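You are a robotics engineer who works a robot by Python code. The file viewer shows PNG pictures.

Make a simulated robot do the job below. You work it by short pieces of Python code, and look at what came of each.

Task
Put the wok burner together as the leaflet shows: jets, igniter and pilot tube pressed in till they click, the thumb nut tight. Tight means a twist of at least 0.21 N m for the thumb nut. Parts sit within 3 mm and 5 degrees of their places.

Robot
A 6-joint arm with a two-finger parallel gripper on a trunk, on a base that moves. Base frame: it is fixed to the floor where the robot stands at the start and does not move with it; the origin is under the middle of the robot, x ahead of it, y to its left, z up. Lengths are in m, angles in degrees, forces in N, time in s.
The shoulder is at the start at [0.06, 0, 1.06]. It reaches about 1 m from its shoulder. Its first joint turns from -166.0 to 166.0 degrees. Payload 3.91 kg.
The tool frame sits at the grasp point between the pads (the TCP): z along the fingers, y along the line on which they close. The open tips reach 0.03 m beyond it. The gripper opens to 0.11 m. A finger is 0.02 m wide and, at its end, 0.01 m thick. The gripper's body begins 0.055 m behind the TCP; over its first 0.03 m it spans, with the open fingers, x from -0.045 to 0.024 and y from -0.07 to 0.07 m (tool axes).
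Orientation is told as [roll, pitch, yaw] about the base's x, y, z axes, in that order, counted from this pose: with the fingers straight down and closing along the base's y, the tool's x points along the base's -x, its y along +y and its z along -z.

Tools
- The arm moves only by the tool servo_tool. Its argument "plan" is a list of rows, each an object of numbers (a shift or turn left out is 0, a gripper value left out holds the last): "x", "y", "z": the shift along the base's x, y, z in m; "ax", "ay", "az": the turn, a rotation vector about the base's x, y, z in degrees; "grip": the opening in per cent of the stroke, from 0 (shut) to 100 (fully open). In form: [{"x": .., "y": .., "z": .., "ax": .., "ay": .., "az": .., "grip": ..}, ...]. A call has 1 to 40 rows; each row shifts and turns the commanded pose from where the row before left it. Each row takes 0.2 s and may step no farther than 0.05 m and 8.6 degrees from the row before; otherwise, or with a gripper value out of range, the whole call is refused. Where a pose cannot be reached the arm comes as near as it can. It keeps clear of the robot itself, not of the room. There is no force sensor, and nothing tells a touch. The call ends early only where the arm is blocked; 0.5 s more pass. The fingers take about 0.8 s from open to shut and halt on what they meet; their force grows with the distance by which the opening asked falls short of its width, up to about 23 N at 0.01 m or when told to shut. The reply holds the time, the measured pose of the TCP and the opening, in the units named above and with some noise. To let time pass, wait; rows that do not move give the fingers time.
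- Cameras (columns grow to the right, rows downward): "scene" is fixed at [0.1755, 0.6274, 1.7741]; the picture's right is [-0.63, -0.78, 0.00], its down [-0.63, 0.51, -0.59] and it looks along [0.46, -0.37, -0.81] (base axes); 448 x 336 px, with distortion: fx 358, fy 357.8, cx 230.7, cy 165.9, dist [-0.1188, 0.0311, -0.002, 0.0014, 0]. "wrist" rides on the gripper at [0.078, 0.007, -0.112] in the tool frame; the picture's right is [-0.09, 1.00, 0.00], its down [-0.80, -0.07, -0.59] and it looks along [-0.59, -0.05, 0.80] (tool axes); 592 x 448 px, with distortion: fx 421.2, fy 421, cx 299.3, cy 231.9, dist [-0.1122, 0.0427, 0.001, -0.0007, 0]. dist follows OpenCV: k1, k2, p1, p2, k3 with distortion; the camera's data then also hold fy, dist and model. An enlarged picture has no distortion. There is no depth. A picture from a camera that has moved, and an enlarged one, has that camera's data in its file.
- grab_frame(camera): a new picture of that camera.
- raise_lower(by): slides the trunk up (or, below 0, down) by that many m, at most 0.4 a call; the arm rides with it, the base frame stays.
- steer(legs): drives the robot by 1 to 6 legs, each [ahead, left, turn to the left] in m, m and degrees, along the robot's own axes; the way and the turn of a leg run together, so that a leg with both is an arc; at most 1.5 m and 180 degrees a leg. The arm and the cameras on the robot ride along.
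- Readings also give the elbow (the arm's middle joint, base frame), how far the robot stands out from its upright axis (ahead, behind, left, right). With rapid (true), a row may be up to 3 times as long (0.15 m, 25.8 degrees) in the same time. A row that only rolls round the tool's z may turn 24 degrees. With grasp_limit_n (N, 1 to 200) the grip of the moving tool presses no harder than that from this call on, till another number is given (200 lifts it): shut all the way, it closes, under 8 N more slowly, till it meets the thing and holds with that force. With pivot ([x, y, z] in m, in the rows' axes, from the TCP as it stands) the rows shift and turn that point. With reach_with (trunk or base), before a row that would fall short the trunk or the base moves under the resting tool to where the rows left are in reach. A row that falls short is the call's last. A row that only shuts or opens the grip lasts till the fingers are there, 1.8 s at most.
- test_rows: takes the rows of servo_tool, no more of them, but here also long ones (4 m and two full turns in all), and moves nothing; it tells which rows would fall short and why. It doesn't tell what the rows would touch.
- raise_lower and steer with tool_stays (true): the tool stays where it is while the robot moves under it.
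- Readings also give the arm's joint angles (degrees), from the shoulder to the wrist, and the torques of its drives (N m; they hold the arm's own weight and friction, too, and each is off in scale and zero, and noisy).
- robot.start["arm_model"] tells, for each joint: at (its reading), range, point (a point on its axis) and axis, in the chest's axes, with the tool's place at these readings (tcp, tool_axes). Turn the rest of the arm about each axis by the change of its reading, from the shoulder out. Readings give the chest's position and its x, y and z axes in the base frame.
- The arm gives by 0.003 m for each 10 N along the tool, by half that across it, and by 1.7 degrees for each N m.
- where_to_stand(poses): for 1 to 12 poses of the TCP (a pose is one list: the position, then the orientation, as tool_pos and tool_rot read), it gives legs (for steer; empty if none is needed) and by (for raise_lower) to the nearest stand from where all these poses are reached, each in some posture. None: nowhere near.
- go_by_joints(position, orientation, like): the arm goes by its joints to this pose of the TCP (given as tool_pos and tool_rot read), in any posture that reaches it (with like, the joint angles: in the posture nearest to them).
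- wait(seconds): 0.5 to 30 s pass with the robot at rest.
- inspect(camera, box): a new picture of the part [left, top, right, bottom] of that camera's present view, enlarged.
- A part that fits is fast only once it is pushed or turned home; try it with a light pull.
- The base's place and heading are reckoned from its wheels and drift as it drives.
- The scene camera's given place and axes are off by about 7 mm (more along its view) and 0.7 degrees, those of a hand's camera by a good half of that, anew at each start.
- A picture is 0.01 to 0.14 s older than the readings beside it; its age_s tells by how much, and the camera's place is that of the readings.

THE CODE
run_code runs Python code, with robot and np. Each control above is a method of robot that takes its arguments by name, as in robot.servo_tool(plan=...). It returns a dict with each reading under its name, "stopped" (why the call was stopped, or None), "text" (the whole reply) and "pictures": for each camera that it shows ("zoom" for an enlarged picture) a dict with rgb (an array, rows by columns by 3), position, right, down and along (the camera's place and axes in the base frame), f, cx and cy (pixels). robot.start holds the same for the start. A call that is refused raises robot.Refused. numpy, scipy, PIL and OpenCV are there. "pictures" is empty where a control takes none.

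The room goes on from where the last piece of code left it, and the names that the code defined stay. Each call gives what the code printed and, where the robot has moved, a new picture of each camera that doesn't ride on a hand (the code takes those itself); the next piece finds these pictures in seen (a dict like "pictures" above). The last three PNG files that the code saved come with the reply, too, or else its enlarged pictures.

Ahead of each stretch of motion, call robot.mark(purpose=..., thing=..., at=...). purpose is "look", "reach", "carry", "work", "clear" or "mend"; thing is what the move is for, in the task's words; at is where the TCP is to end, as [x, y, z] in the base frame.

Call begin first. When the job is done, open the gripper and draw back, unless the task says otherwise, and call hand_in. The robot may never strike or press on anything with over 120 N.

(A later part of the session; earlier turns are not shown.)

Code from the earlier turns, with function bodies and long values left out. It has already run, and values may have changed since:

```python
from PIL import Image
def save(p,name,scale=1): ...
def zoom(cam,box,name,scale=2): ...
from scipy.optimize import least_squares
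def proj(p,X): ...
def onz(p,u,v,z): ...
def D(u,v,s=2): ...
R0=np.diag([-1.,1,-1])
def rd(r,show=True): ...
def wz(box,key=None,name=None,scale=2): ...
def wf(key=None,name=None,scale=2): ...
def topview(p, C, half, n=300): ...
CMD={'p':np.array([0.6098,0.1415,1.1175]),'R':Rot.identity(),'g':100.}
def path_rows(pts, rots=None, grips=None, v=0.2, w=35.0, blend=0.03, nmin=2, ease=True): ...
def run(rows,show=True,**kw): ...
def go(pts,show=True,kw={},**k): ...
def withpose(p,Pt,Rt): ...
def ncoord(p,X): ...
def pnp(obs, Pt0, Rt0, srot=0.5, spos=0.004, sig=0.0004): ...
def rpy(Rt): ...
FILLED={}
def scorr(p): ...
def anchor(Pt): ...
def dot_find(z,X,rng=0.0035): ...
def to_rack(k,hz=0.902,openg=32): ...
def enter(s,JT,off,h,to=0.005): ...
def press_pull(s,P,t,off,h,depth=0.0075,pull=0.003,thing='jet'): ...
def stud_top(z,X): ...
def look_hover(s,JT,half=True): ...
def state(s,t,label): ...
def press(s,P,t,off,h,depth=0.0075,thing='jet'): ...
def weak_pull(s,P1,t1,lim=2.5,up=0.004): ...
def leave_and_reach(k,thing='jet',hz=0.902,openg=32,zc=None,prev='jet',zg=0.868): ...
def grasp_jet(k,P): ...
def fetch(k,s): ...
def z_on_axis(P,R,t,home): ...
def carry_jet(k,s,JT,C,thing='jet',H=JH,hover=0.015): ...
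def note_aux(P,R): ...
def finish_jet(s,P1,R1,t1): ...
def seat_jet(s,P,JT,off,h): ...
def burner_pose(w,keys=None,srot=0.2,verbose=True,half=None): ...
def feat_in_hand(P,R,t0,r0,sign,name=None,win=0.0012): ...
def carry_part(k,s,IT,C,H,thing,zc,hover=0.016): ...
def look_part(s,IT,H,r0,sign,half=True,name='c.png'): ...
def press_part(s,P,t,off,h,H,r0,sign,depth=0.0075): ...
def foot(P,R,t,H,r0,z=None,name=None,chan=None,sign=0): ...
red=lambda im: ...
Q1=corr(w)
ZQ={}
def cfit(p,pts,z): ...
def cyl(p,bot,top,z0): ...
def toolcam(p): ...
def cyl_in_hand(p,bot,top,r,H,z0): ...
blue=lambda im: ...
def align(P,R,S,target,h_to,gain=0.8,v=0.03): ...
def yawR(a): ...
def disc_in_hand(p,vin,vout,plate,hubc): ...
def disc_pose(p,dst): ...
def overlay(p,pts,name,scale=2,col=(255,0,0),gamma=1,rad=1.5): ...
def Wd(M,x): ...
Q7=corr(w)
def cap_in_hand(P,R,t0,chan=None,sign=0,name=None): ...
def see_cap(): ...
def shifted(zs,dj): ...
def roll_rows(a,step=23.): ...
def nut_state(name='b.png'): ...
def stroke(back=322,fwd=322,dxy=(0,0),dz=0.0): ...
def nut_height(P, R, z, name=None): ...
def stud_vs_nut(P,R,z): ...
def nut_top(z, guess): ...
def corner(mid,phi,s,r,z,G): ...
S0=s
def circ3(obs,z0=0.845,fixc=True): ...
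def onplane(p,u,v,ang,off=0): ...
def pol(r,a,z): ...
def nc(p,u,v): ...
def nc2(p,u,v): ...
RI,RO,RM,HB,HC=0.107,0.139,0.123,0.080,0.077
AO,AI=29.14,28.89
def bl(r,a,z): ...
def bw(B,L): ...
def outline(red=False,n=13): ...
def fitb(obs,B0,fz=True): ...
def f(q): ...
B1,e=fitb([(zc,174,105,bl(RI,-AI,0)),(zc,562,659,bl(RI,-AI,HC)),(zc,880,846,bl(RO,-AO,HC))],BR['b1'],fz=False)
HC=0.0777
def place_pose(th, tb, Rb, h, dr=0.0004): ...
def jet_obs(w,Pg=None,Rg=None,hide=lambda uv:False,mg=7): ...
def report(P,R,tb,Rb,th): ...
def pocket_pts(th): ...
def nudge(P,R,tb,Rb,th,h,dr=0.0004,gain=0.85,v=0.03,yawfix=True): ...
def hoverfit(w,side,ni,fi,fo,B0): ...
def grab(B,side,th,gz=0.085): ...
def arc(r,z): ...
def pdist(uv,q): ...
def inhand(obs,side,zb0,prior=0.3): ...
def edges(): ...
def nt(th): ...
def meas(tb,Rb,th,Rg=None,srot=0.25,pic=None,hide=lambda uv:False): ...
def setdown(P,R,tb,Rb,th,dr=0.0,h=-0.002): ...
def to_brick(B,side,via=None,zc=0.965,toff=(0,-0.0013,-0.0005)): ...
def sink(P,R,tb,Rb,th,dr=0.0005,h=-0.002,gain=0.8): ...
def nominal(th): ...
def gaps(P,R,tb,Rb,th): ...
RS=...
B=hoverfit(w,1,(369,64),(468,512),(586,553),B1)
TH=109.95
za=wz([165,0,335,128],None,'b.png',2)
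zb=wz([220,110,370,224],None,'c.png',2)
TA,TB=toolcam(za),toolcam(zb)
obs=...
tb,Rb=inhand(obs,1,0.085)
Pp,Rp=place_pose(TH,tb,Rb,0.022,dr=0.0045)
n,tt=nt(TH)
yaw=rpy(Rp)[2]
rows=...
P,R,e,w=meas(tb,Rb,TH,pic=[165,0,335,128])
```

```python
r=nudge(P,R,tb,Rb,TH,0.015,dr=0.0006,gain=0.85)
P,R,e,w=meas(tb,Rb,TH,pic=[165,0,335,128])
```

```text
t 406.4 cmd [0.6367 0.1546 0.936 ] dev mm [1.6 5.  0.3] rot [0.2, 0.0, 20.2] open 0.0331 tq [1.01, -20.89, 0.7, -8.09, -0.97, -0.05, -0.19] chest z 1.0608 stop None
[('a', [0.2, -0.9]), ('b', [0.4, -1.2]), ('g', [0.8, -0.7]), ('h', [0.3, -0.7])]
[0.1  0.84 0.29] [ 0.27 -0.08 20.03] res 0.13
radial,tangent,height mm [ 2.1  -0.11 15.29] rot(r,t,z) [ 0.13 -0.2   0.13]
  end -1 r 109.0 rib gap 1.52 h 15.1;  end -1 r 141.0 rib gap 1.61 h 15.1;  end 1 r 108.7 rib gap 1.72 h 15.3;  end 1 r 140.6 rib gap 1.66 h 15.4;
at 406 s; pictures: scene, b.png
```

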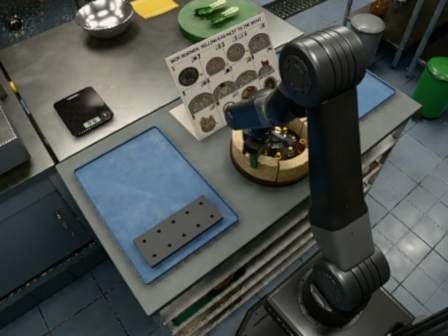

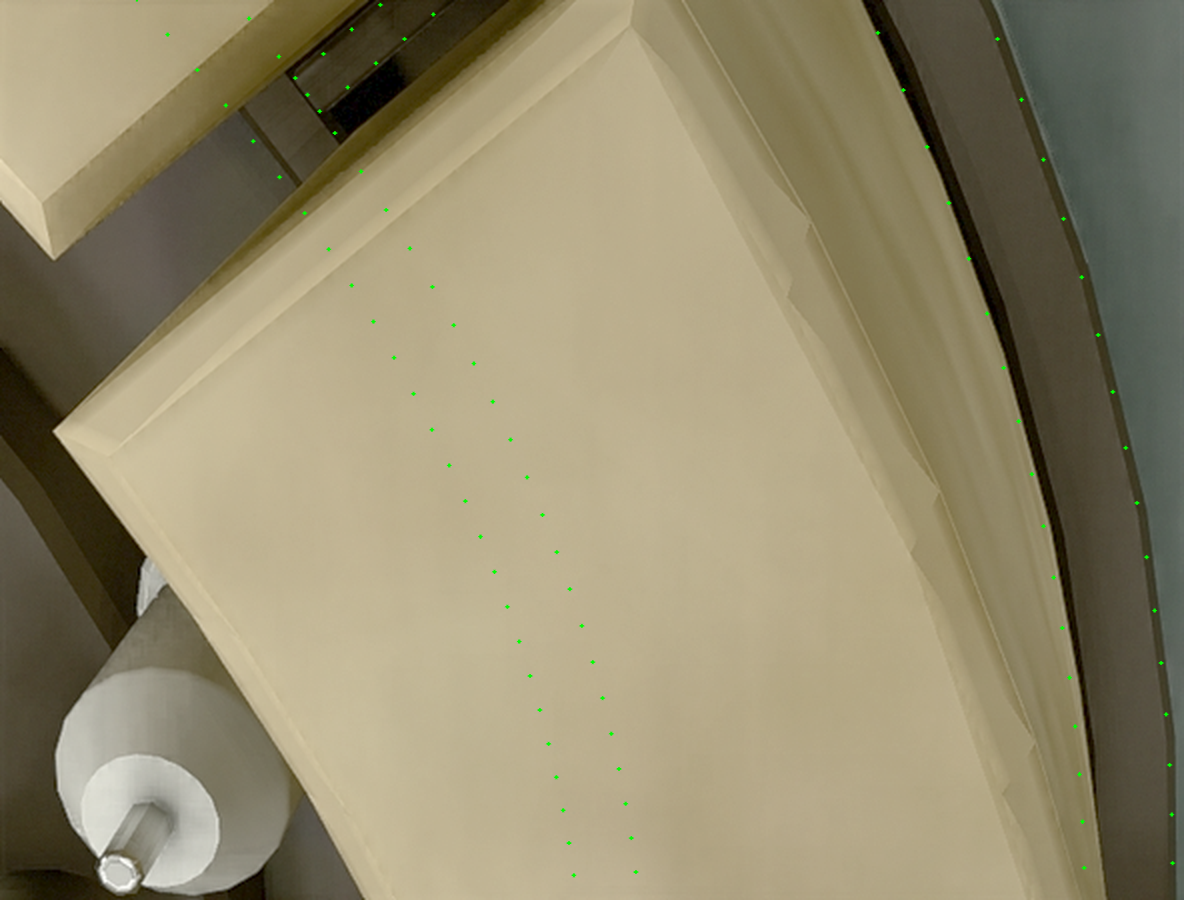

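```python
r=sink(P,R,tb,Rb,TH,dr=0.0005,h=0.011,gain=0.9)
P,R,e,w=meas(tb,Rb,TH)
if gaps(P,R,tb,Rb,TH)>0.0001 and abs(e[0]-0.0004)<0.001 and e[2]<0.0125:
    r=sink(P,R,tb,Rb,TH,dr=0.0005,gain=0.6)
    P,R,e,w=meas(tb,Rb,TH,pic=[165,0,335,128])
    zs=shifted(scorr(zoom('scene',[222,130,298,187],'c.png',2)),[1.2,-0.5])
    overlay(zs,np.r_[nominal(TH)],'c.png',2,col=(0,255,0),gamma=0.6,rad=1)
```

```text
t 407.3 cmd [0.6372 0.1541 0.932 ] dev mm [2.  4.2 0.2] rot [0.2, 0.0, 20.2] open 0.0331 tq [0.37, -21.52, 0.71, -7.83, -1.0, 0.05, -0.07] chest z 1.0608 stop None
[('a', [0.3, -0.1]), ('b', [0.4, -0.5]), ('g', [1.2, -0.0]), ('h', [0.5, 0.1])]
[ 0.44 -0.13 -0.27] [ 0.29 -0.07 20.  ] res 0.12
radial,tangent,height mm [ 0.41 -0.38 10.73] rot(r,t,z) [ 0.14 -0.22  0.1 ]
  end -1 r 107.6 rib gap 0.45 h 10.5;  end -1 r 139.7 rib gap 0.52 h 10.6;  end 1 r 107.1 rib gap 1.11 h 10.7;  end 1 r 139.1 rib gap 1.06 h 10.9;
t 408.6 cmd [0.6374 0.1539 0.919 ] dev mm [1.2 3.1 1.2] rot [-0.1, 0.2, 20.2] open 0.0331 tq [0.6, -20.33, 0.68, -6.86, -0.87, 0.09, -0.05] chest z 1.0608 stop None
[('a', [0.2, 0.5]), ('b', [0.7, 0.5]), ('h', [-0.1, 0.8])]
[-0.68 -0.11  0.96] [ 0.   -0.07 20.04] res 0.08
radial,tangent,height mm [ 0.16  0.53 -1.05] rot(r,t,z) [0.14 0.07 0.13]
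  end -1 r 107.0 rib gap 1.12 h -1.1;  end -1 r 139.0 rib gap 1.20 h -1.2;  end 1 r 107.3 rib gap 0.19 h -0.9;  end 1 r 139.3 rib gap 0.13 h -0.9;
at 409 s; pictures: scene, t.png, b.png, c.png
```

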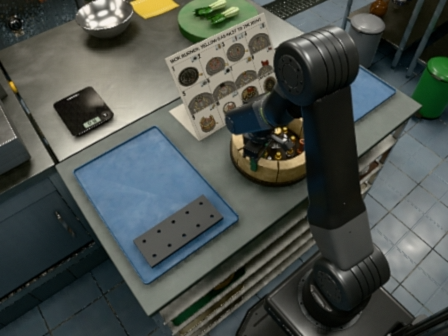

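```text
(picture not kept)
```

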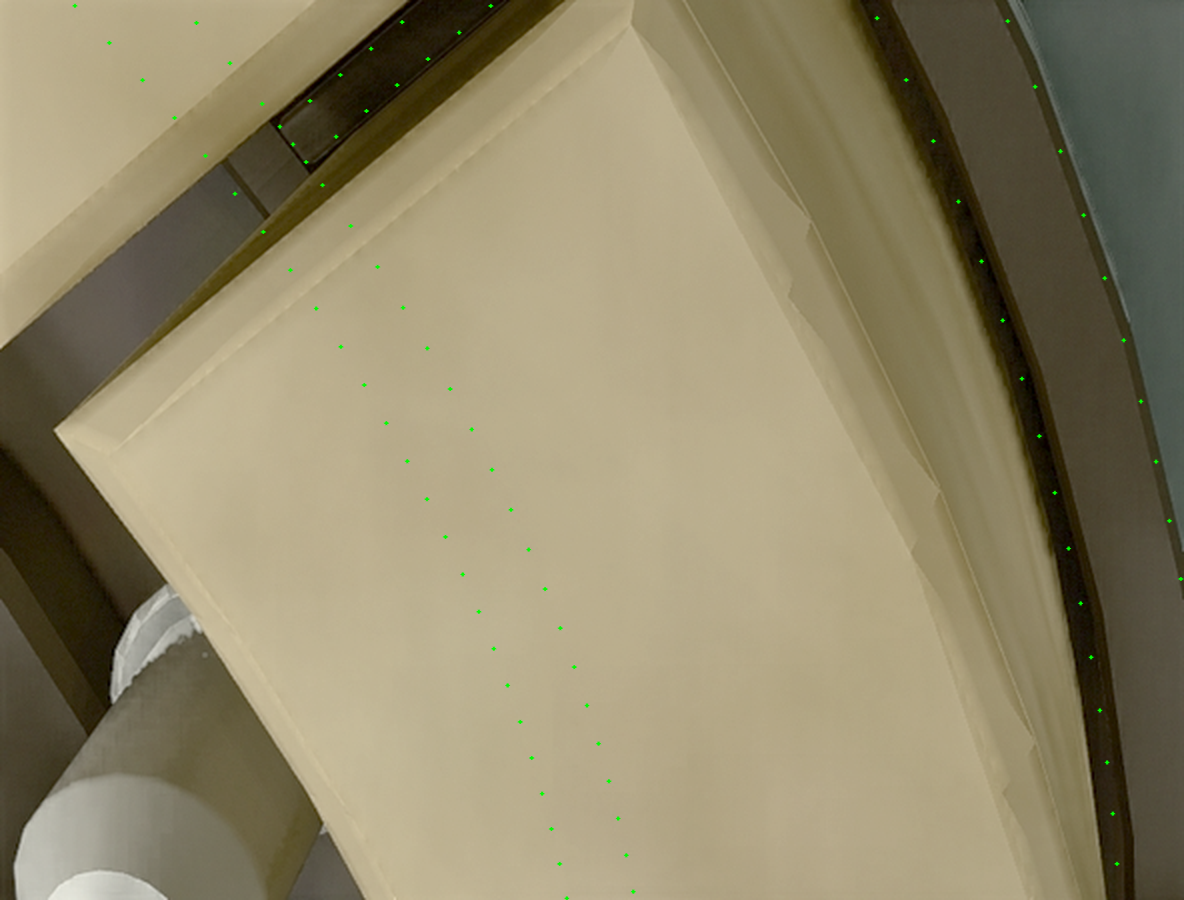

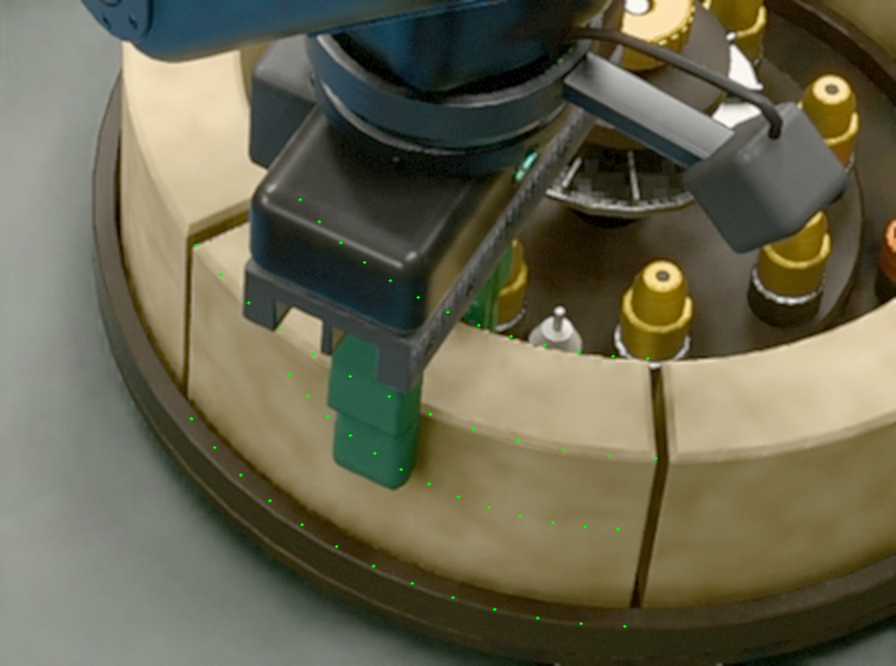

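```python
PL,RL=P.copy(),R.copy()
save(RS[0],'a.png',2); save(RS[3],'b.png',2); save(Q7,'c.png',2)
print([k for k in Q7.keys()], Q7['position'], Q1['position'], ZQ['ring']['position'], 'Pt' in ZQ['ring'])
```

```text
['position', 'right', 'down', 'along', 'f', 'cx', 'cy', 'fy', 'dist', 'model', 'age_s', 'rgb', 'Pt', 'Rt'] [ 0.6    -0.4514  1.017 ] [ 0.5673 -0.5304  1.0824] [ 0.5673 -0.5304  1.0824] True
at 409 s; pictures: a.png, b.png, c.png
```

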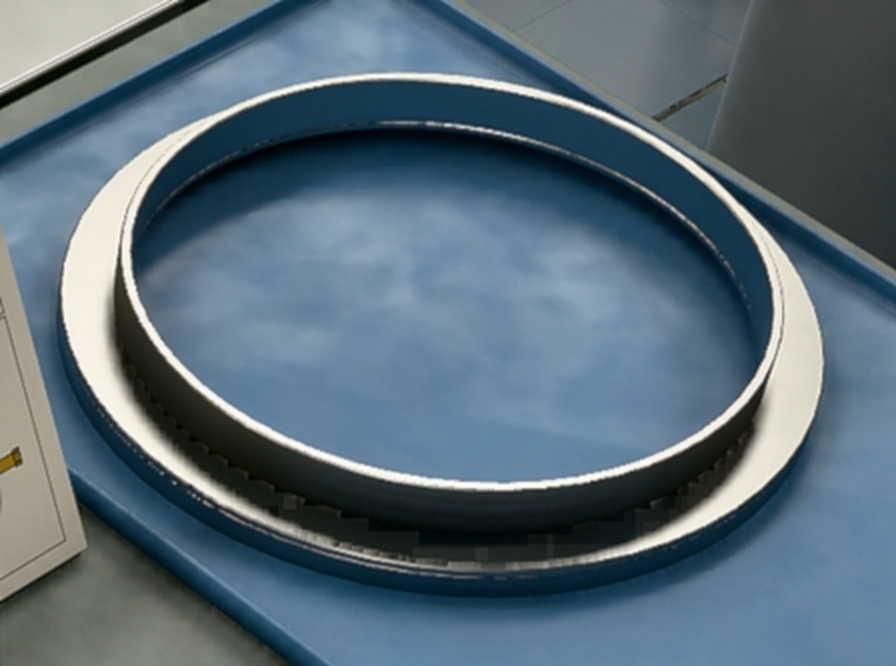

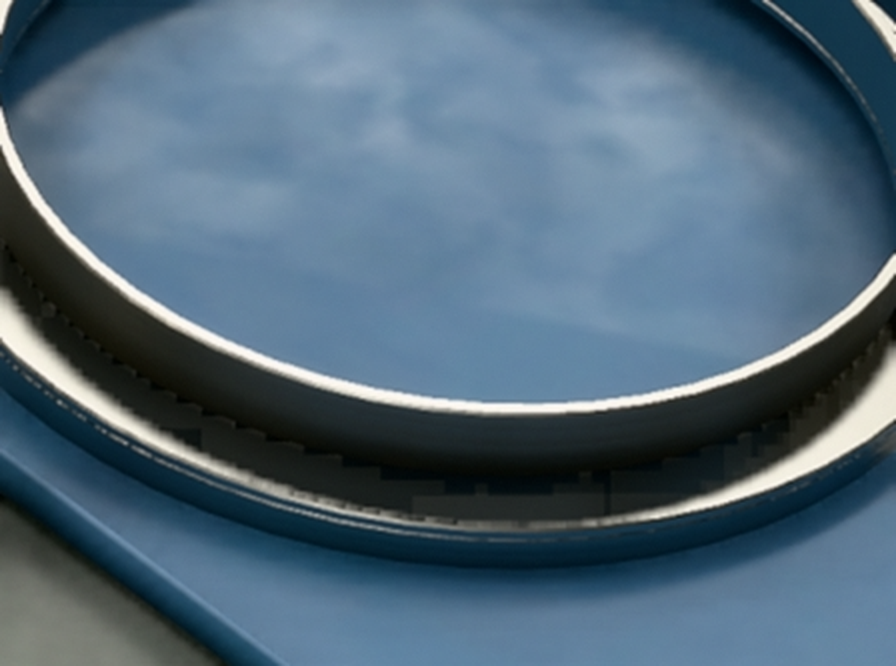

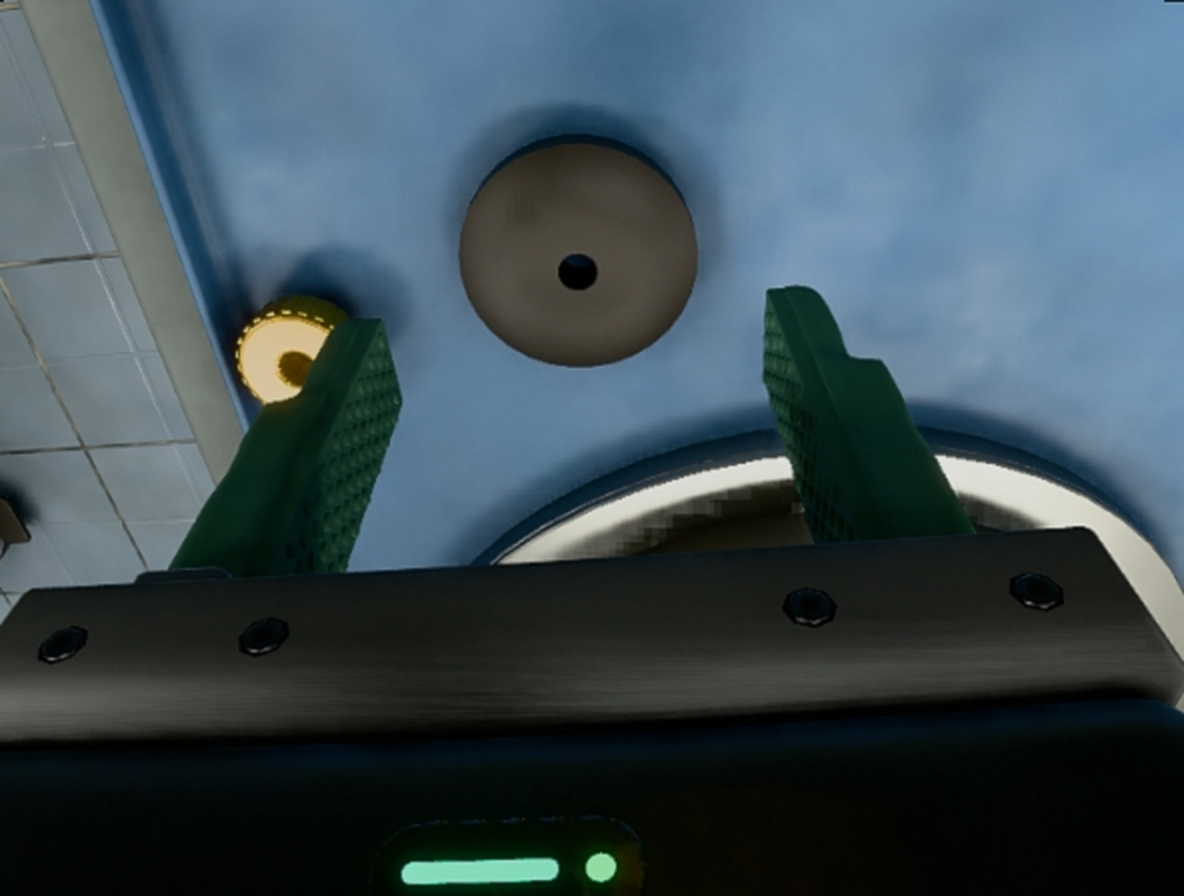

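```python
S=RS[0]; Z=ZQ['ring']
EO={'cto':[(S,400,73),(S,783,300),(S,120,255),(S,500,490),(Z,830,528),(Z,450,597),(Z,1150,605)],
'cti':[(S,400,81),(S,776,300),(S,131,255),(S,500,482),(Z,830,543),(Z,460,610),(Z,1150,620)],
'fto':[(S,61,295),(S,824,370),(S,500,567),(Z,830,357),(Z,400,441),(Z,1150,424)],
'sbo':[(S,500,597),(Z,800,316),(Z,400,390),(Z,1100,378)],
'cbo':[(S,500,533),(Z,820,456),(Z,500,503),(Z,1100,535)],
'cbi':[(S,400,129)]}
def f(q):
    c=q[:2]; ro,ri,rf,zt,zf,zb,zu=q[2:9]; sh=q[9:11]
    par={'cto':(ro,zt),'cti':(ri,zt),'fto':(rf-0.0008,zf),'sbo':(rf,0.823),'cbo':(ro,zf),'cbi':(ri,zu)}
    out=[]
    for k,o in EO.items():
        for p,u,v in o:
            X=onz(p,*D(u,v),par[k][1])[:2]+(sh if p is S else 0); out.append((np.linalg.norm(X-c)-par[k][0])*(1 if p is Z else 0.5))
    return np.r_[out,sh*0.05,zb]*1e3
s=least_squares(f,[0.881,-0.398,0.125,0.121,0.145,0.86,0.835,0,0.83,0,0],x_scale=1e-3); print(np.round(s.x*1e3,1),np.round(s.fun,1))
```

```text
[ 878.2 -403.3  125.   121.6  146.5  855.   835.4   -0.   831.5   -1.5    2. ] [ 0.3  0.1  0.4  0.1 -0.1  0.2 -1.1 -0.7  0.5 -0.  -0.4  0.2  0.   0.1  0.2  0.  -0.7  0.3 -0.4  0.3  0.1  0.1 -0.1 -0.1  0.5  0.8 -0.4 -0.  -0.  -0.1  0.1
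 -0. ]
at 409 s; pictures: none, as the robot has not moved
```

```python
CR=np.array([0.8785,-0.4035])
S0c=scorr(S0)
print('tray right rim (wrist)',[np.round(onz(Q1,*D(u,v),0.829),4) for u,v in [(517,30),(545,300),(572,550)]],[np.round(onz(Q1,*D(u,v),0.823),4) for u,v in [(535,30),(560,300),(583,550)]])
print('tray right rim (scene)',[np.round(onz(S,*D(u,v),0.829),4) for u,v in [(450,10),(640,130),(890,288)]])
sn=scorr(seen['scene'])
print('table edge',[np.round(onz(S0c,*D(u,v),0.82),4) for u,v in [(302,628),(560,432),(800,248)]])
Zs=ZQ['s_ring']; Zs=scorr(Zs)
print('leaflet corner',onz(S,*D(87,549),0.822))
big=topview(Zs,np.r_[CR,0.826],0.2,800); Image.fromarray(big).save('a.png')
```

```text
tray right rim (wrist) [array([ 0.6013, -0.556 ,  0.829 ]), array([ 0.6836, -0.5575,  0.829 ]), array([ 0.7931, -0.5593,  0.829 ])] [array([ 0.6025, -0.5515,  0.823 ]), array([ 0.6868, -0.5531,  0.823 ]), array([ 0.7988, -0.5554,  0.823 ])]
tray right rim (scene) [array([ 1.0174, -0.5637,  0.829 ]), array([ 0.9123, -0.5623,  0.829 ]), array([ 0.7835, -0.5606,  0.829 ])]
table edge [array([0.487 , 0.6482, 0.82  ]), array([0.4871, 0.19  , 0.82  ]), array([ 0.478 , -0.4235,  0.82  ])]
leaflet corner [ 0.8791 -0.2167  0.822 ]
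at 409 s; pictures: a.png
```

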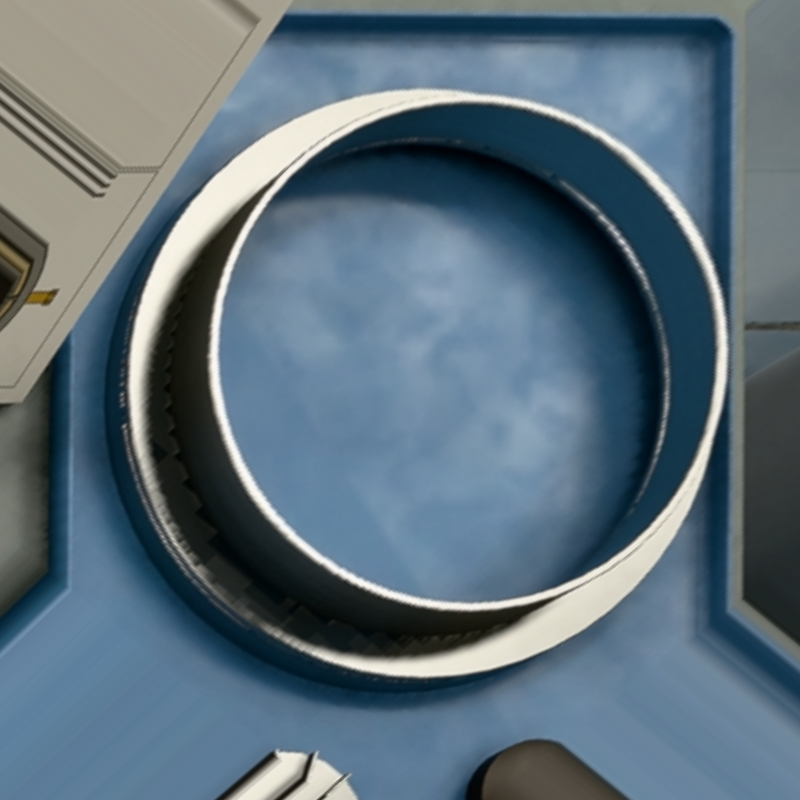

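```python
anchor(PL)
robot.mark(purpose='clear',thing='beige brick',at=[*CMD['p'][:2],0.985])
r=run([{'grip':44}])
r=go([[CMD['p'][0],CMD['p'][1],0.988]],v=0.15)
w=wf('pre_st2'); obs=jet_obs(w,mg=4)
Pg=CMD['p'].copy(); Rg=CMD['R'].as_matrix()@R0
P,R,res=pnp(obs,Pg,Rg,srot=0.25,spos=0.002); print(np.round((P-Pg)*1e3,2),np.round(rpy(R),2)); anchor(P); r0=r
AL=-130.; GP=np.r_[CR+0.134*nt(AL)[0][:2],0.854]
for dy in (0.30,0.32,0.35):
    print(dy,robot.test_rows(plan=[{'x':GP[0]-P[0],'y':GP[1]+dy-P[1],'z':GP[2]-P[2],'az':-60},{'z':0.12}])['text'][:160])
robot.mark(purpose='reach',thing='steel ring',at=[float(x) for x in GP])
r=robot.steer(legs=[[0,-0.33,0]]); rd(r); print(r['robot x, y, heading'],r0['robot x, y, heading'])
CMD['p']=CMD['p']+np.array(r['tool_pos'])-np.array(r0['tool_pos'])
w=wf('st2','a.png',2)
zs=shifted(scorr(zoom('scene',[222,96,330,177],'c.png',2)),[1.0,-0.4])
```

```text
t 409.4 cmd [0.6367 0.1538 0.92  ] dev mm [1.2 4.3 0.6] rot [-0.1, 0.3, 20.2] open 0.0483 tq [0.81, -19.06, 0.72, -5.52, -0.66, -0.01, -0.18] chest z 1.0608 stop None
t 410.7 cmd [0.6367 0.1538 0.988 ] dev mm [ 0.7  3.6 -0.5] rot [-0.1, 0.2, 20.2] open 0.0483 tq [0.64, -16.79, 0.71, -7.45, -0.78, 0.05, -0.12] chest z 1.0596 stop None
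[('a', [0.6, -0.1]), ('b', [0.6, -0.4]), ('c', [0.8, -0.6]), ('f', [1.3, -0.1]), ('g', [1.1, 0.1]), ('h', [0.8, 0.1])]
[-0.   -0.04 -0.79] [ 0.04 -0.05 20.07]
0.3 every row is in reach
0.32 every row is in reach
0.35 every row is in reach
t 412.9 pos [0.6401, -0.1756, 0.9877] rot [-0.1, 0.2, 20.3] open 0.0483 tq [1.59, -17.0, 0.74, -7.57, -0.75, 0.04, -0.12] chest [0.1634, -0.0559, 1.0606] stopped None
[0.161, -0.0594, 0.4] [0.1611, 0.2798, 0.3]
at 413 s; pictures: scene, a.png, c.png
```

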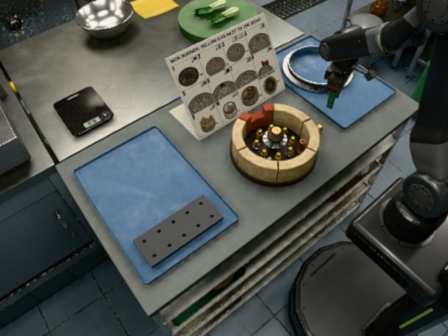

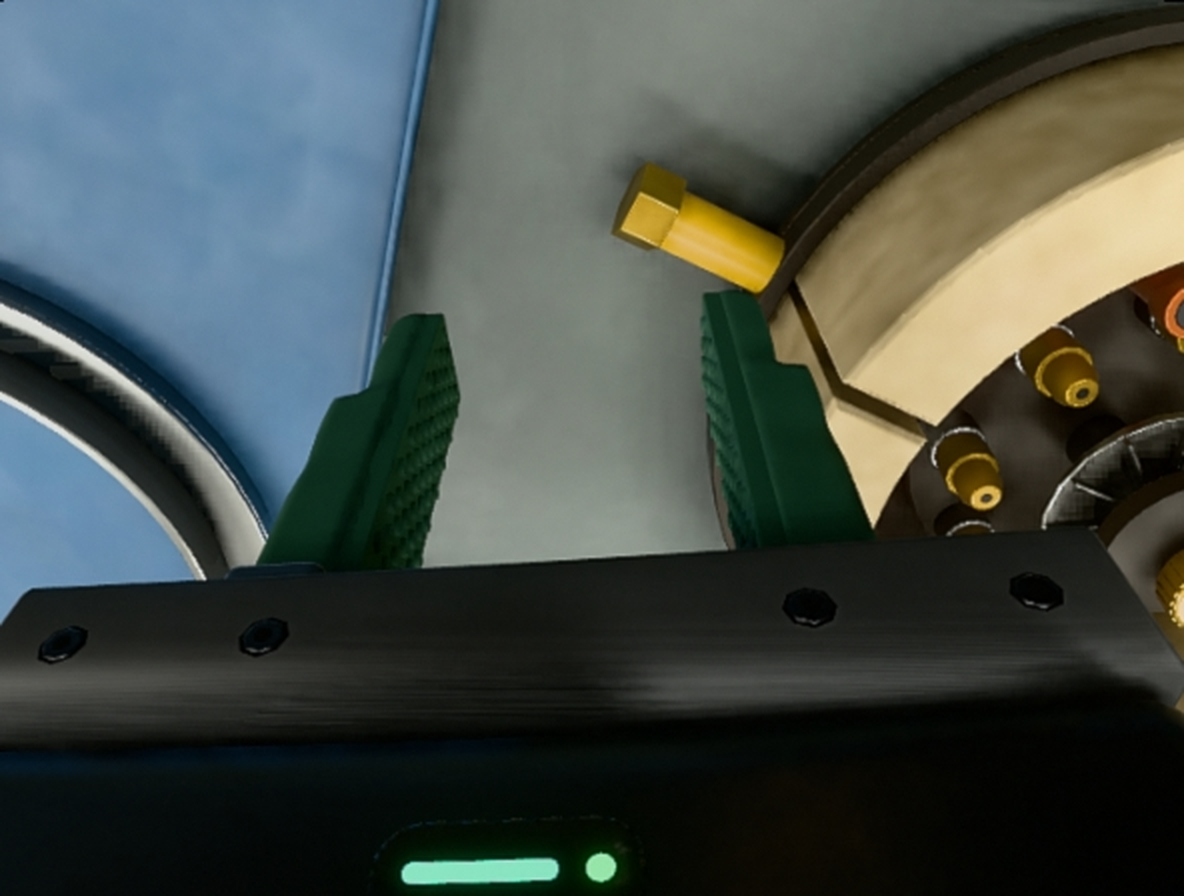

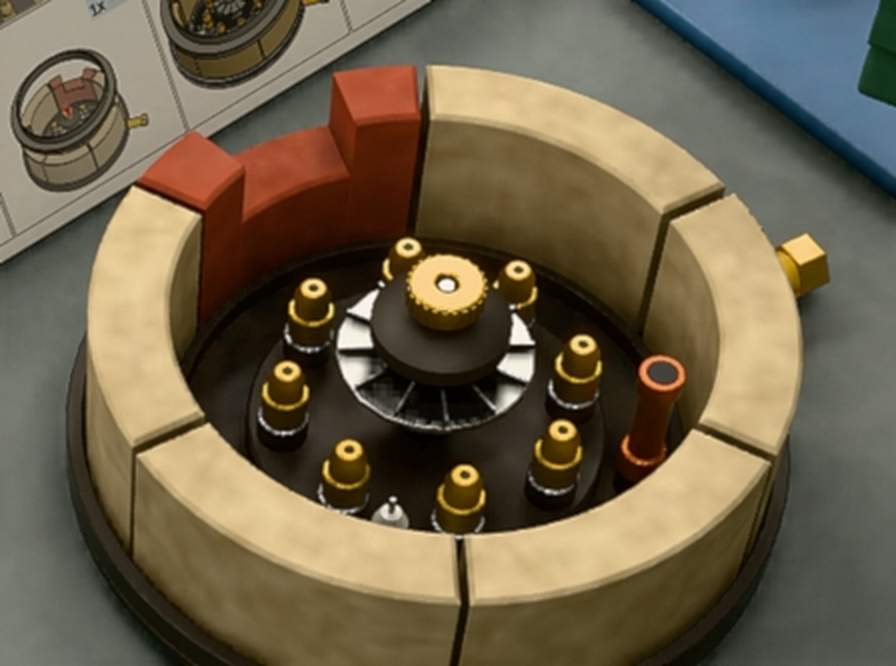

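```python
BOXB=[[222,84,330,165],[226,96,282,138],[272,96,328,138],[226,128,282,170],[272,128,328,170]]
REFB=[scorr(robot.inspect(camera='scene',box=b)['pictures']['zoom']) for b in BOXB]
Pg=CMD['p'].copy(); Rg=CMD['R'].as_matrix()@R0
wc=withpose(w,Pg,Rg); print(Pg,[ (k,np.round(proj(wc,FILLED[k])[0]*2)) for k in 'de'])
obs=[]
for k,uv in (('d',(1082,393)),('e',(987,497))):
    z=wz([uv[0]/2-40,uv[1]/2-30,uv[0]/2+40,uv[1]/2+30]); z=withpose(z,Pg,Rg); X0=onz(wc,*D(*uv),FILLED[k][2]); C,ok=dot_find(z,X0); print(k,ok,C-FILLED[k]); obs.append((FILLED[k],ncoord(z,C)))
P,R,res=pnp(obs,Pg,Rg,srot=0.15,spos=0.004); print(np.round((P-Pg)*1e3,2),np.round(rpy(R),2),res)
zr=withpose(wz([0,120,150,295],None,'a.png',2),P,R)
def ringpts(c,z0=0.823,Rr=np.eye(3),step=3,which=None):
    a=np.radians(np.arange(0,360,step)); L=[]
    for nm,(r_,z_) in RG.items():
        if which is None or nm in which: L.append(np.stack([r_*np.cos(a),r_*np.sin(a),0*a+z_],1))
    return np.concatenate(L)@Rr.T+np.r_[c[:2],z0]
RG={'cto':(0.125,0.032),'cti':(0.1215,0.032),'fto':(0.1457,0.0124),'sbo':(0.1465,0.0),'cbo':(0.125,0.0124)}
overlay(zr,ringpts(CR,step=2),'a.png',2,col=(255,0,0))
```

```text
[ 0.6394 -0.1792  0.9874] [('d', array([1097.,  393.])), ('e', array([1000.,  497.]))]
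d True [ 0.0016 -0.0045  0.    ]
e True [ 0.0017 -0.0045  0.    ]
[-1.49  4.71 -0.3 ] [ 0.02  0.02 20.32] [ 0.      0.0001 -0.     -0.0001]
at 413 s; pictures: a.png
```

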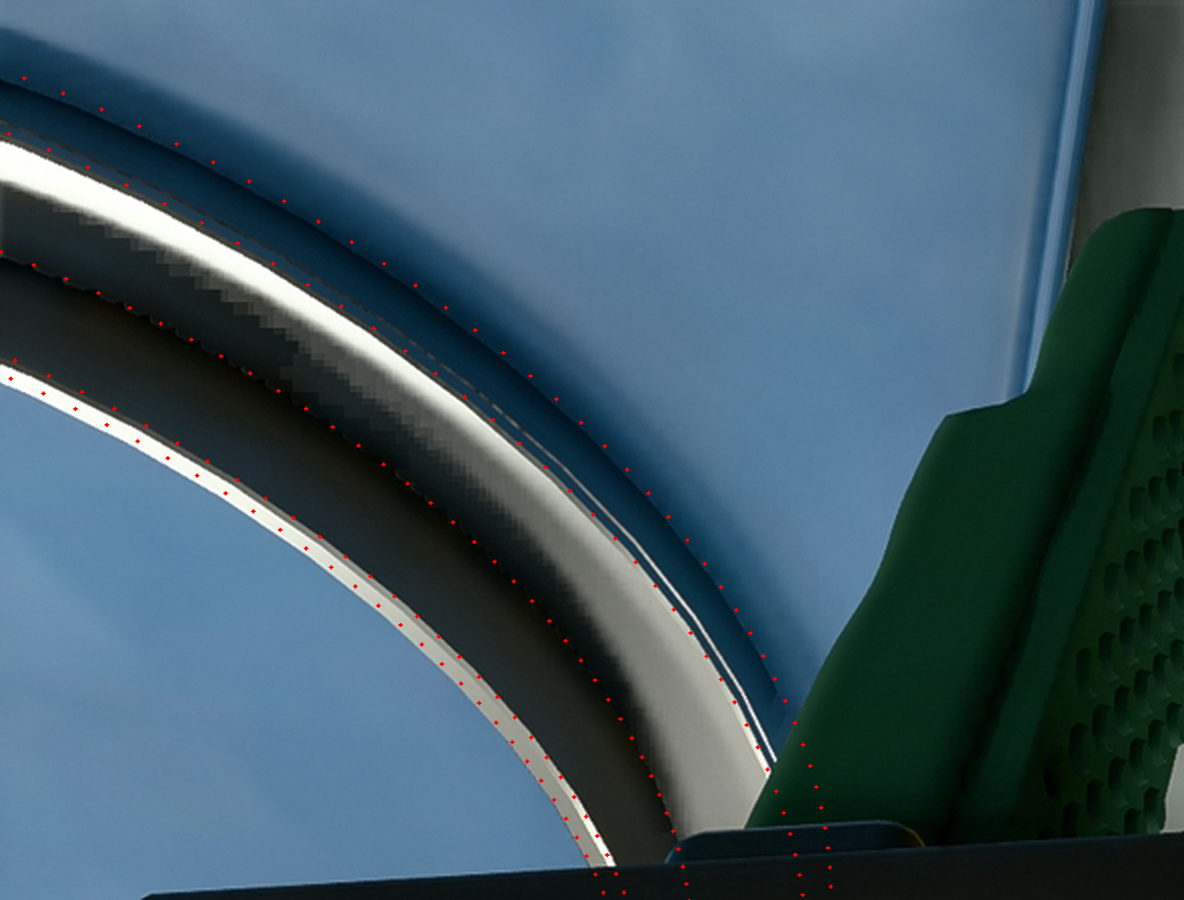

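```python
anchor(P)
r=go([[GP[0],GP[1],0.94],[GP[0],GP[1],0.893]],rots=[yawR(-40),None],grips=[(0.1,38)],v=0.2,w=38,blend=0.03)
w=wf('h_ring','a.png',2)
Pg=CMD['p'].copy(); Rg=CMD['R'].as_matrix()@R0
overlay(withpose(w,Pg,Rg),ringpts(CR,step=2),'a.png',2,col=(255,0,0))
za=withpose(wz([220,0,460,182],None,'b.png',2),Pg,Rg); zb=withpose(wz([220,120,420,280],None,'c.png',2),Pg,Rg)
```

```text
t 416.3 cmd [ 0.7924 -0.5061  0.893 ] dev mm [ 3.9 -3.   0.7] rot [0.1, 0.5, -39.9] open 0.0421 tq [0.64, -32.88, 0.66, -9.81, -0.91, -0.02, -0.15] chest z 1.0597 stop None
at 416 s; pictures: scene, a.png, b.png, c.png
```

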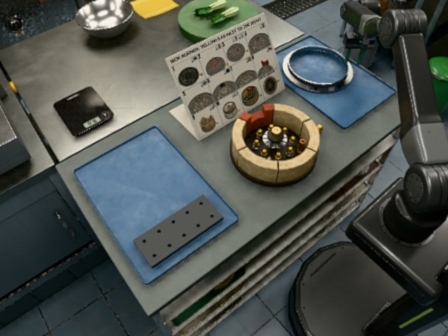

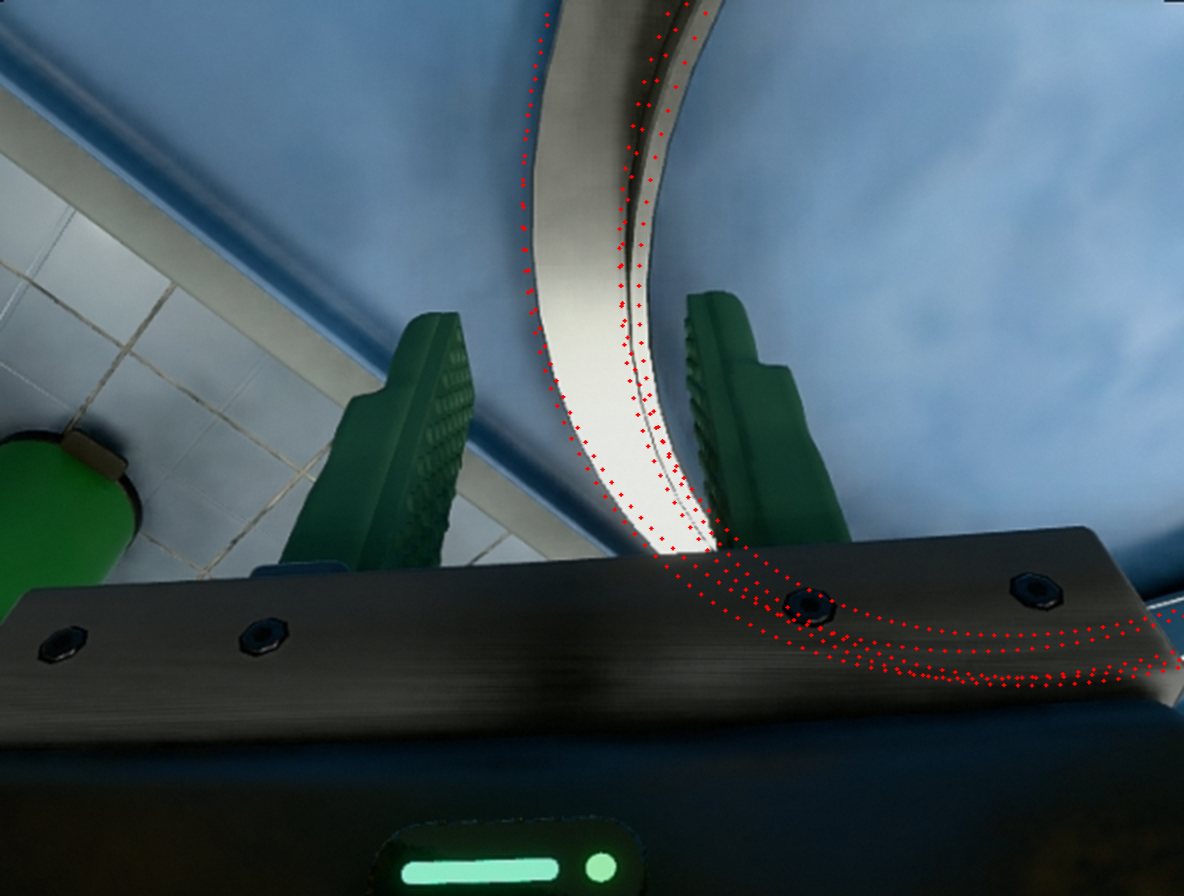

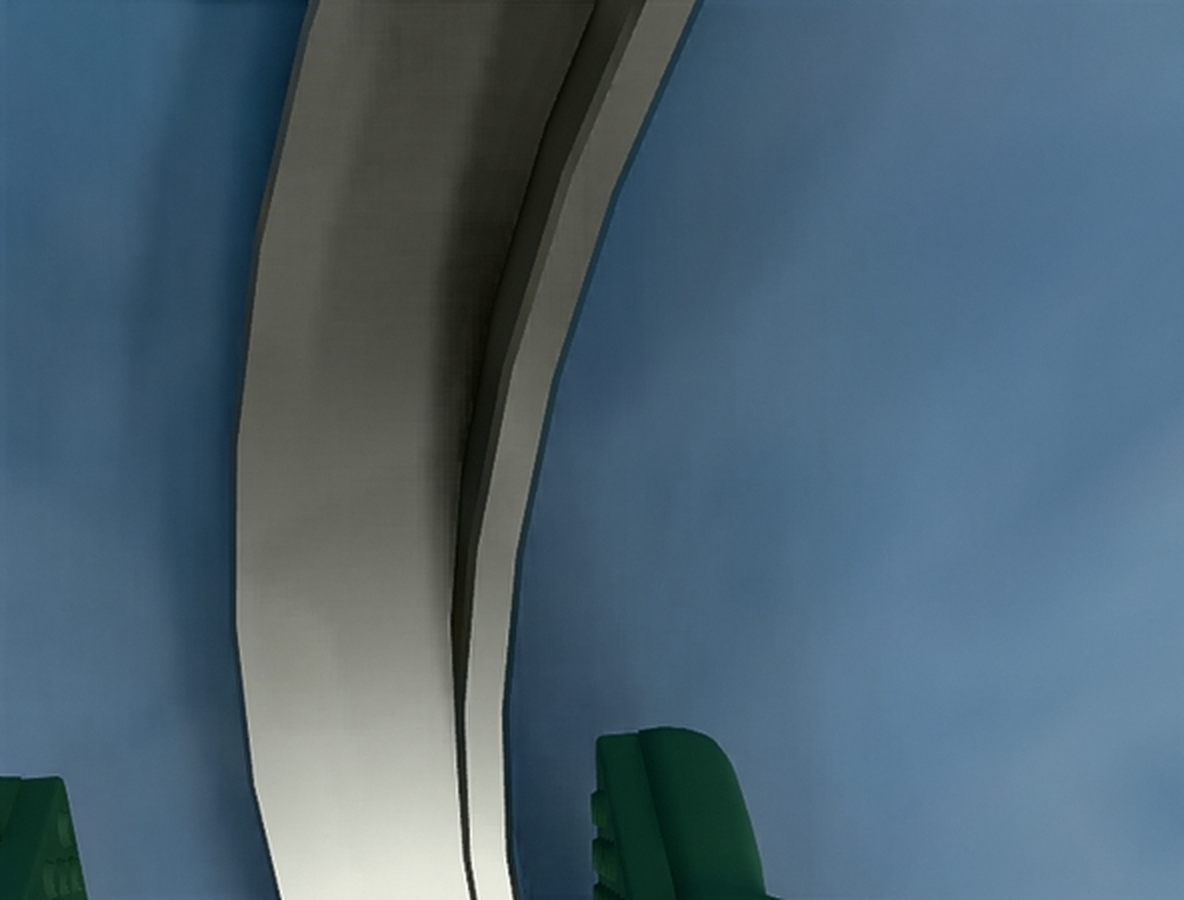

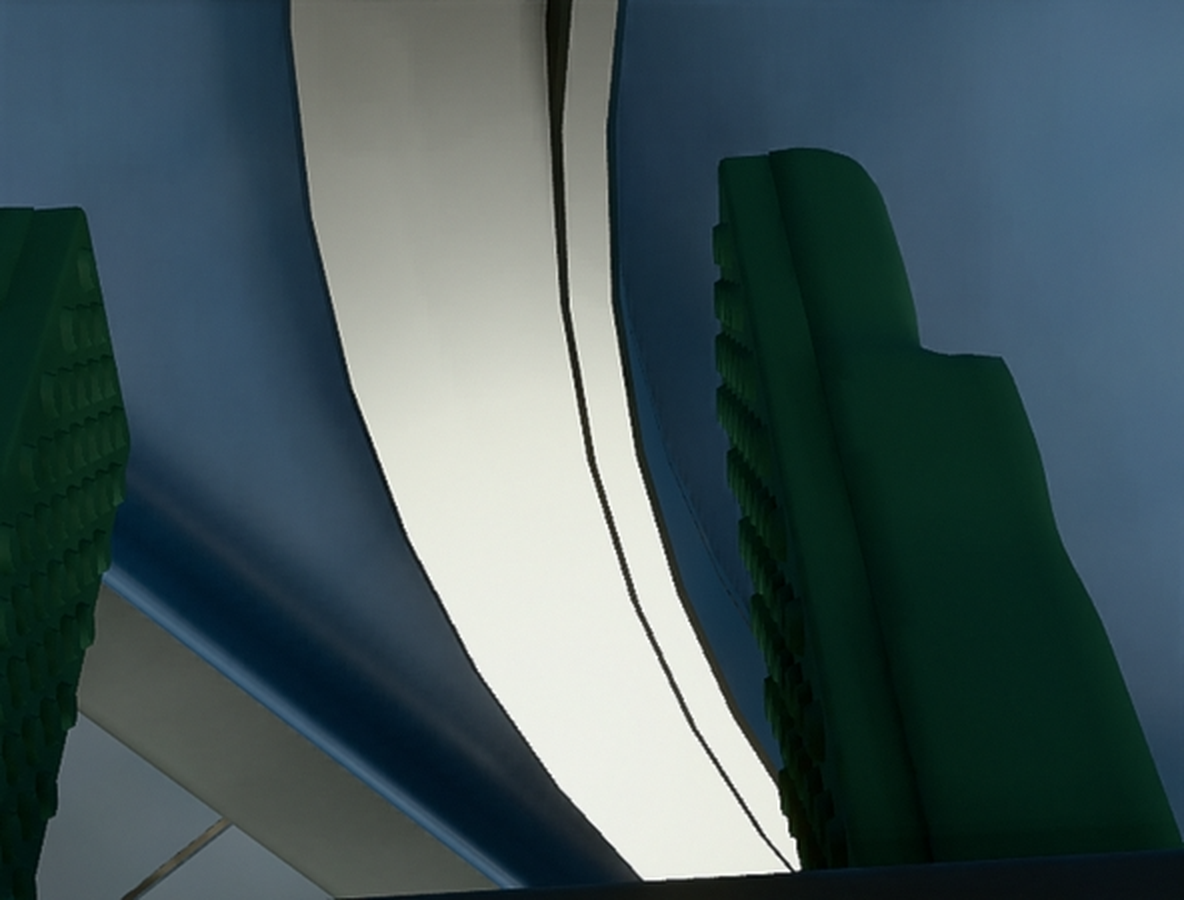

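```python
zc=withpose(wz([540,280,592,345],None,'a.png',1.5),Pg,Rg)
V={'fo':[(za,257,240,0),(za,234,438,1),(za,234,625,2),(za,251,788,3),(zb,308,215,3),(zb,349,388,4),(zb,405,540,5),(zb,474,670,6),(zb,555,785,7)],
'ci':[(za,620,192,0),(za,560,376,1),(za,523,552,2),(za,510,710,3)],
'cit':[(zb,607,122,3),(zb,611,298,4),(zb,637,455,5),(zb,679,595,6),(zb,733,715,7)],
'cot':[(zb,563,125,3),(zb,570,305,4),(zb,595,460,5),(zb,641,610,6),(zb,698,728,7),(zb,766,832,8)],
'co':[(za,560,176,0),(za,502,370,1)],
'cb':[(za,545,126,0),(za,492,305,1),(za,461,470,2),(za,450,622,3)]}
for k,o in V.items():
    z_={'fo':0.8345,'cb':0.8354}.get(k,0.8545)
    print(k,[np.round(np.degrees(np.arctan2(*(onz(p,*D(u,v),z_)[:2]-CR)[::-1])),1) for p,u,v,i in o])
def f(q):
    c=q[:2]; z0=q[2]; ph=q[3]*1e3; rf,ri,ro,zt,zf=q[4:9]; ch=0.0007
    par={'fo':(rf,zf-ch),'ci':(ri,zt-ch),'cit':(ri+ch,zt),'cot':(ro-ch,zt),'co':(ro,zt-ch),'cb':(ro,zf)}; out=[]
    for k,o in V.items():
        for p,u,v,i in o:
            a=np.radians(ph+7.5*i); r_,z_=par[k]; out+=list((proj(p,[c[0]+r_*np.cos(a),c[1]+r_*np.sin(a),z0+z_])[0]-D(u,v))/p['f']*1e3)
    return np.r_[out,(rf-0.146)*4e3,(zf-0.012)*4e3]
s=least_squares(f,[CR[0],CR[1],0.823,-0.152,0.1465,0.121,0.125,0.032,0.012],x_scale=1e-3,loss='soft_l1'); print(np.round(s.x*1e3,2),np.round(s.fun,1))
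RQ=s.x
```

```text
fo [np.float64(-147.3), np.float64(-140.8), np.float64(-134.0), np.float64(-127.4), np.float64(-127.5), np.float64(-121.0), np.float64(-114.4), np.float64(-108.1), np.float64(-101.7)]
ci [np.float64(-153.7), np.float64(-147.3), np.float64(-140.6), np.float64(-134.1)]
cit [np.float64(-134.3), np.float64(-127.6), np.float64(-121.0), np.float64(-114.3), np.float64(-107.9)]
cot [np.float64(-134.2), np.float64(-127.5), np.float64(-121.1), np.float64(-114.2), np.float64(-108.0), np.float64(-101.8)]
co [np.float64(-153.5), np.float64(-147.0)]
cb [np.float64(-153.6), np.float64(-147.1), np.float64(-140.6), np.float64(-134.2)]
[ 887.92 -408.32  821.23 -155.83  146.    121.33  127.07    7.64   12.  ] [ 44.7 -79.4  23.9 -58.3   9.1 -43.2   0.5 -27.4   0.5 -25.5  -4.6 -12.1  -5.9  -0.4  -4.3  10.6  -0.8  18.8  -0.1   1.2  -2.7   1.9  -2.8   0.1  -2.7   0.
  -2.2   3.6   0.6   1.6   3.4  -0.1   7.4  -2.1  13.2  -2.9  -5.9   2.8  -3.1   1.5   1.5   2.7   5.3  -2.1  11.3  -0.8  18.6  -0.8  -1.2  -4.4  -4.8  -3.1
   8.5  27.3   1.5  38.3  -1.5  48.5  -1.3  56.8   0.    0. ]
at 416 s; pictures: a.png
```

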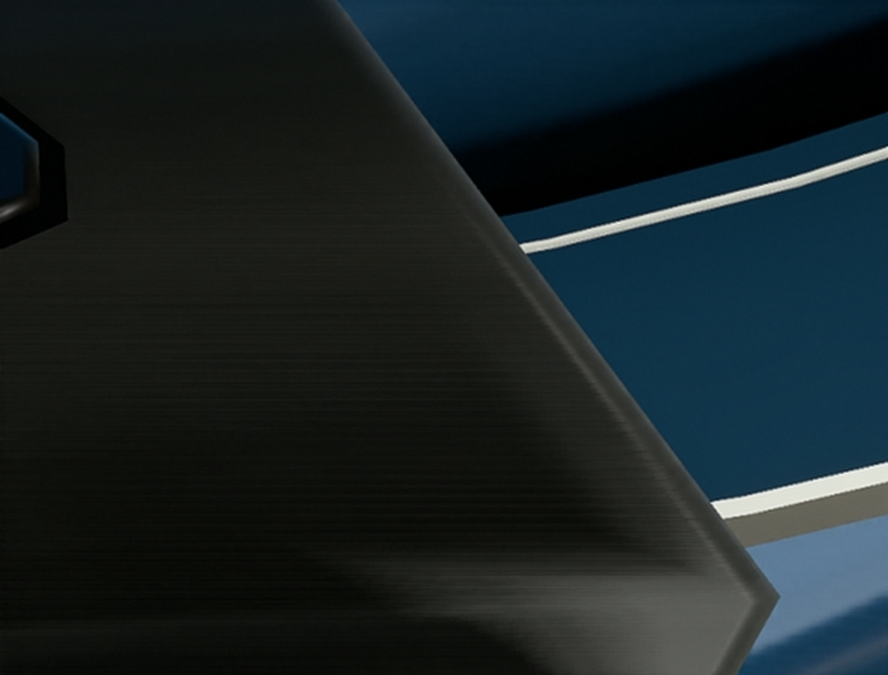

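```python
V['fo']=[(p,u,v,i+1) for p,u,v,i in V['fo']]
for step in (360/54,360/55,360/56):
    def f(q):
        c=q[:2]; z0=q[2]; ph=q[3]*1e3; rf,ri,ro,zt,zf=q[4:9]; ch=0.0007
        par={'fo':(rf,zf-ch),'ci':(ri,zt-ch),'cit':(ri+ch,zt),'cot':(ro-ch,zt),'co':(ro,zt-ch),'cb':(ro,zf)}; out=[]
        for k,o in V.items():
            for p,u,v,i in o:
                a=np.radians(ph+step*i); r_,z_=par[k]; out+=list((proj(p,[c[0]+r_*np.cos(a),c[1]+r_*np.sin(a),z0+z_])[0]-D(u,v))/p['f']*1e3)
        X=onz(zc,*D(800,483,1.5),z0+zt); out.append((np.linalg.norm(X[:2]-c)-ri-ch)*1e3)
        return np.r_[out,(rf-0.146)*2e3,(zf-0.012)*4e3]
    s=least_squares(f,[CR[0],CR[1],0.823,-0.154,0.1465,0.121,0.125,0.032,0.012],x_scale=1e-3,loss='soft_l1'); print(step,np.round(s.x*1e3,2),round(s.cost,2),np.round(s.fun[-3:],1),np.abs(s.fun).max())
```

```text
6.666666666666667 [ 881.88 -404.81  817.33 -154.51  146.    120.47  125.2    32.04   12.  ] 38.38 [ 4. -0.  0.] 4.027287985091468
6.545454545454546 [ 881.22 -403.72  820.15 -154.08  146.    120.86  125.52   31.65   12.  ] 29.42 [1. 0. 0.] 3.100422344512827
6.428571428571429 [ 880.56 -402.68  822.84 -153.66  146.    121.21  125.8    31.24   12.  ] 26.8 [-1.8  0.   0. ] 3.348716327754809
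at 416 s; pictures: none, as the robot has not moved
```

```python
CRc=np.array([0.88056,-0.40268]); G=np.r_[CRc+0.1334*nt(-130)[0][:2],0.8538]; print(G)
r=go([[G[0],G[1],0.885],G],v=0.06,blend=0.004); rA=r
wA=wf('g_ring0'); zsA=scorr(zoom('scene',[324,48,372,84],'b.png',2))
r=run([{'grip':0}]); rB=r
w=wf('g_ring1','a.png',2); zs=scorr(zoom('scene',[324,48,372,84],'c.png',2))
RG={'cto':(0.1255,0.031),'cti':(0.1215,0.0312),'fto':(0.1455,0.012),'sbo':(0.146,0.0),'cbo':(0.1258,0.012)}
GR1=[wz(b) for b in ([220,0,460,182],[220,120,420,280],[540,280,592,345])]
SR1=scorr(robot.inspect(camera='scene',box=[276,32,368,101])['pictures']['zoom'])
```

```text
[ 0.7948 -0.5049  0.8538]
t 417.8 cmd [ 0.7948 -0.5049  0.8538] dev mm [ 3.8 -1.8  0.1] rot [0.1, 0.5, -39.9] open 0.0421 tq [0.51, -33.23, 0.72, -9.5, -0.96, -0.07, -0.06] chest z 1.0597 stop None
t 418.8 cmd [ 0.7948 -0.5049  0.8538] dev mm [ 3.3 -1.2  1.4] rot [0.0, 0.3, -39.9] open 0.0253 tq [1.06, -32.28, 0.71, -10.43, -0.95, -0.19, -0.12] chest z 1.0597 stop None
at 419 s; pictures: scene, b.png, a.png, c.png
```

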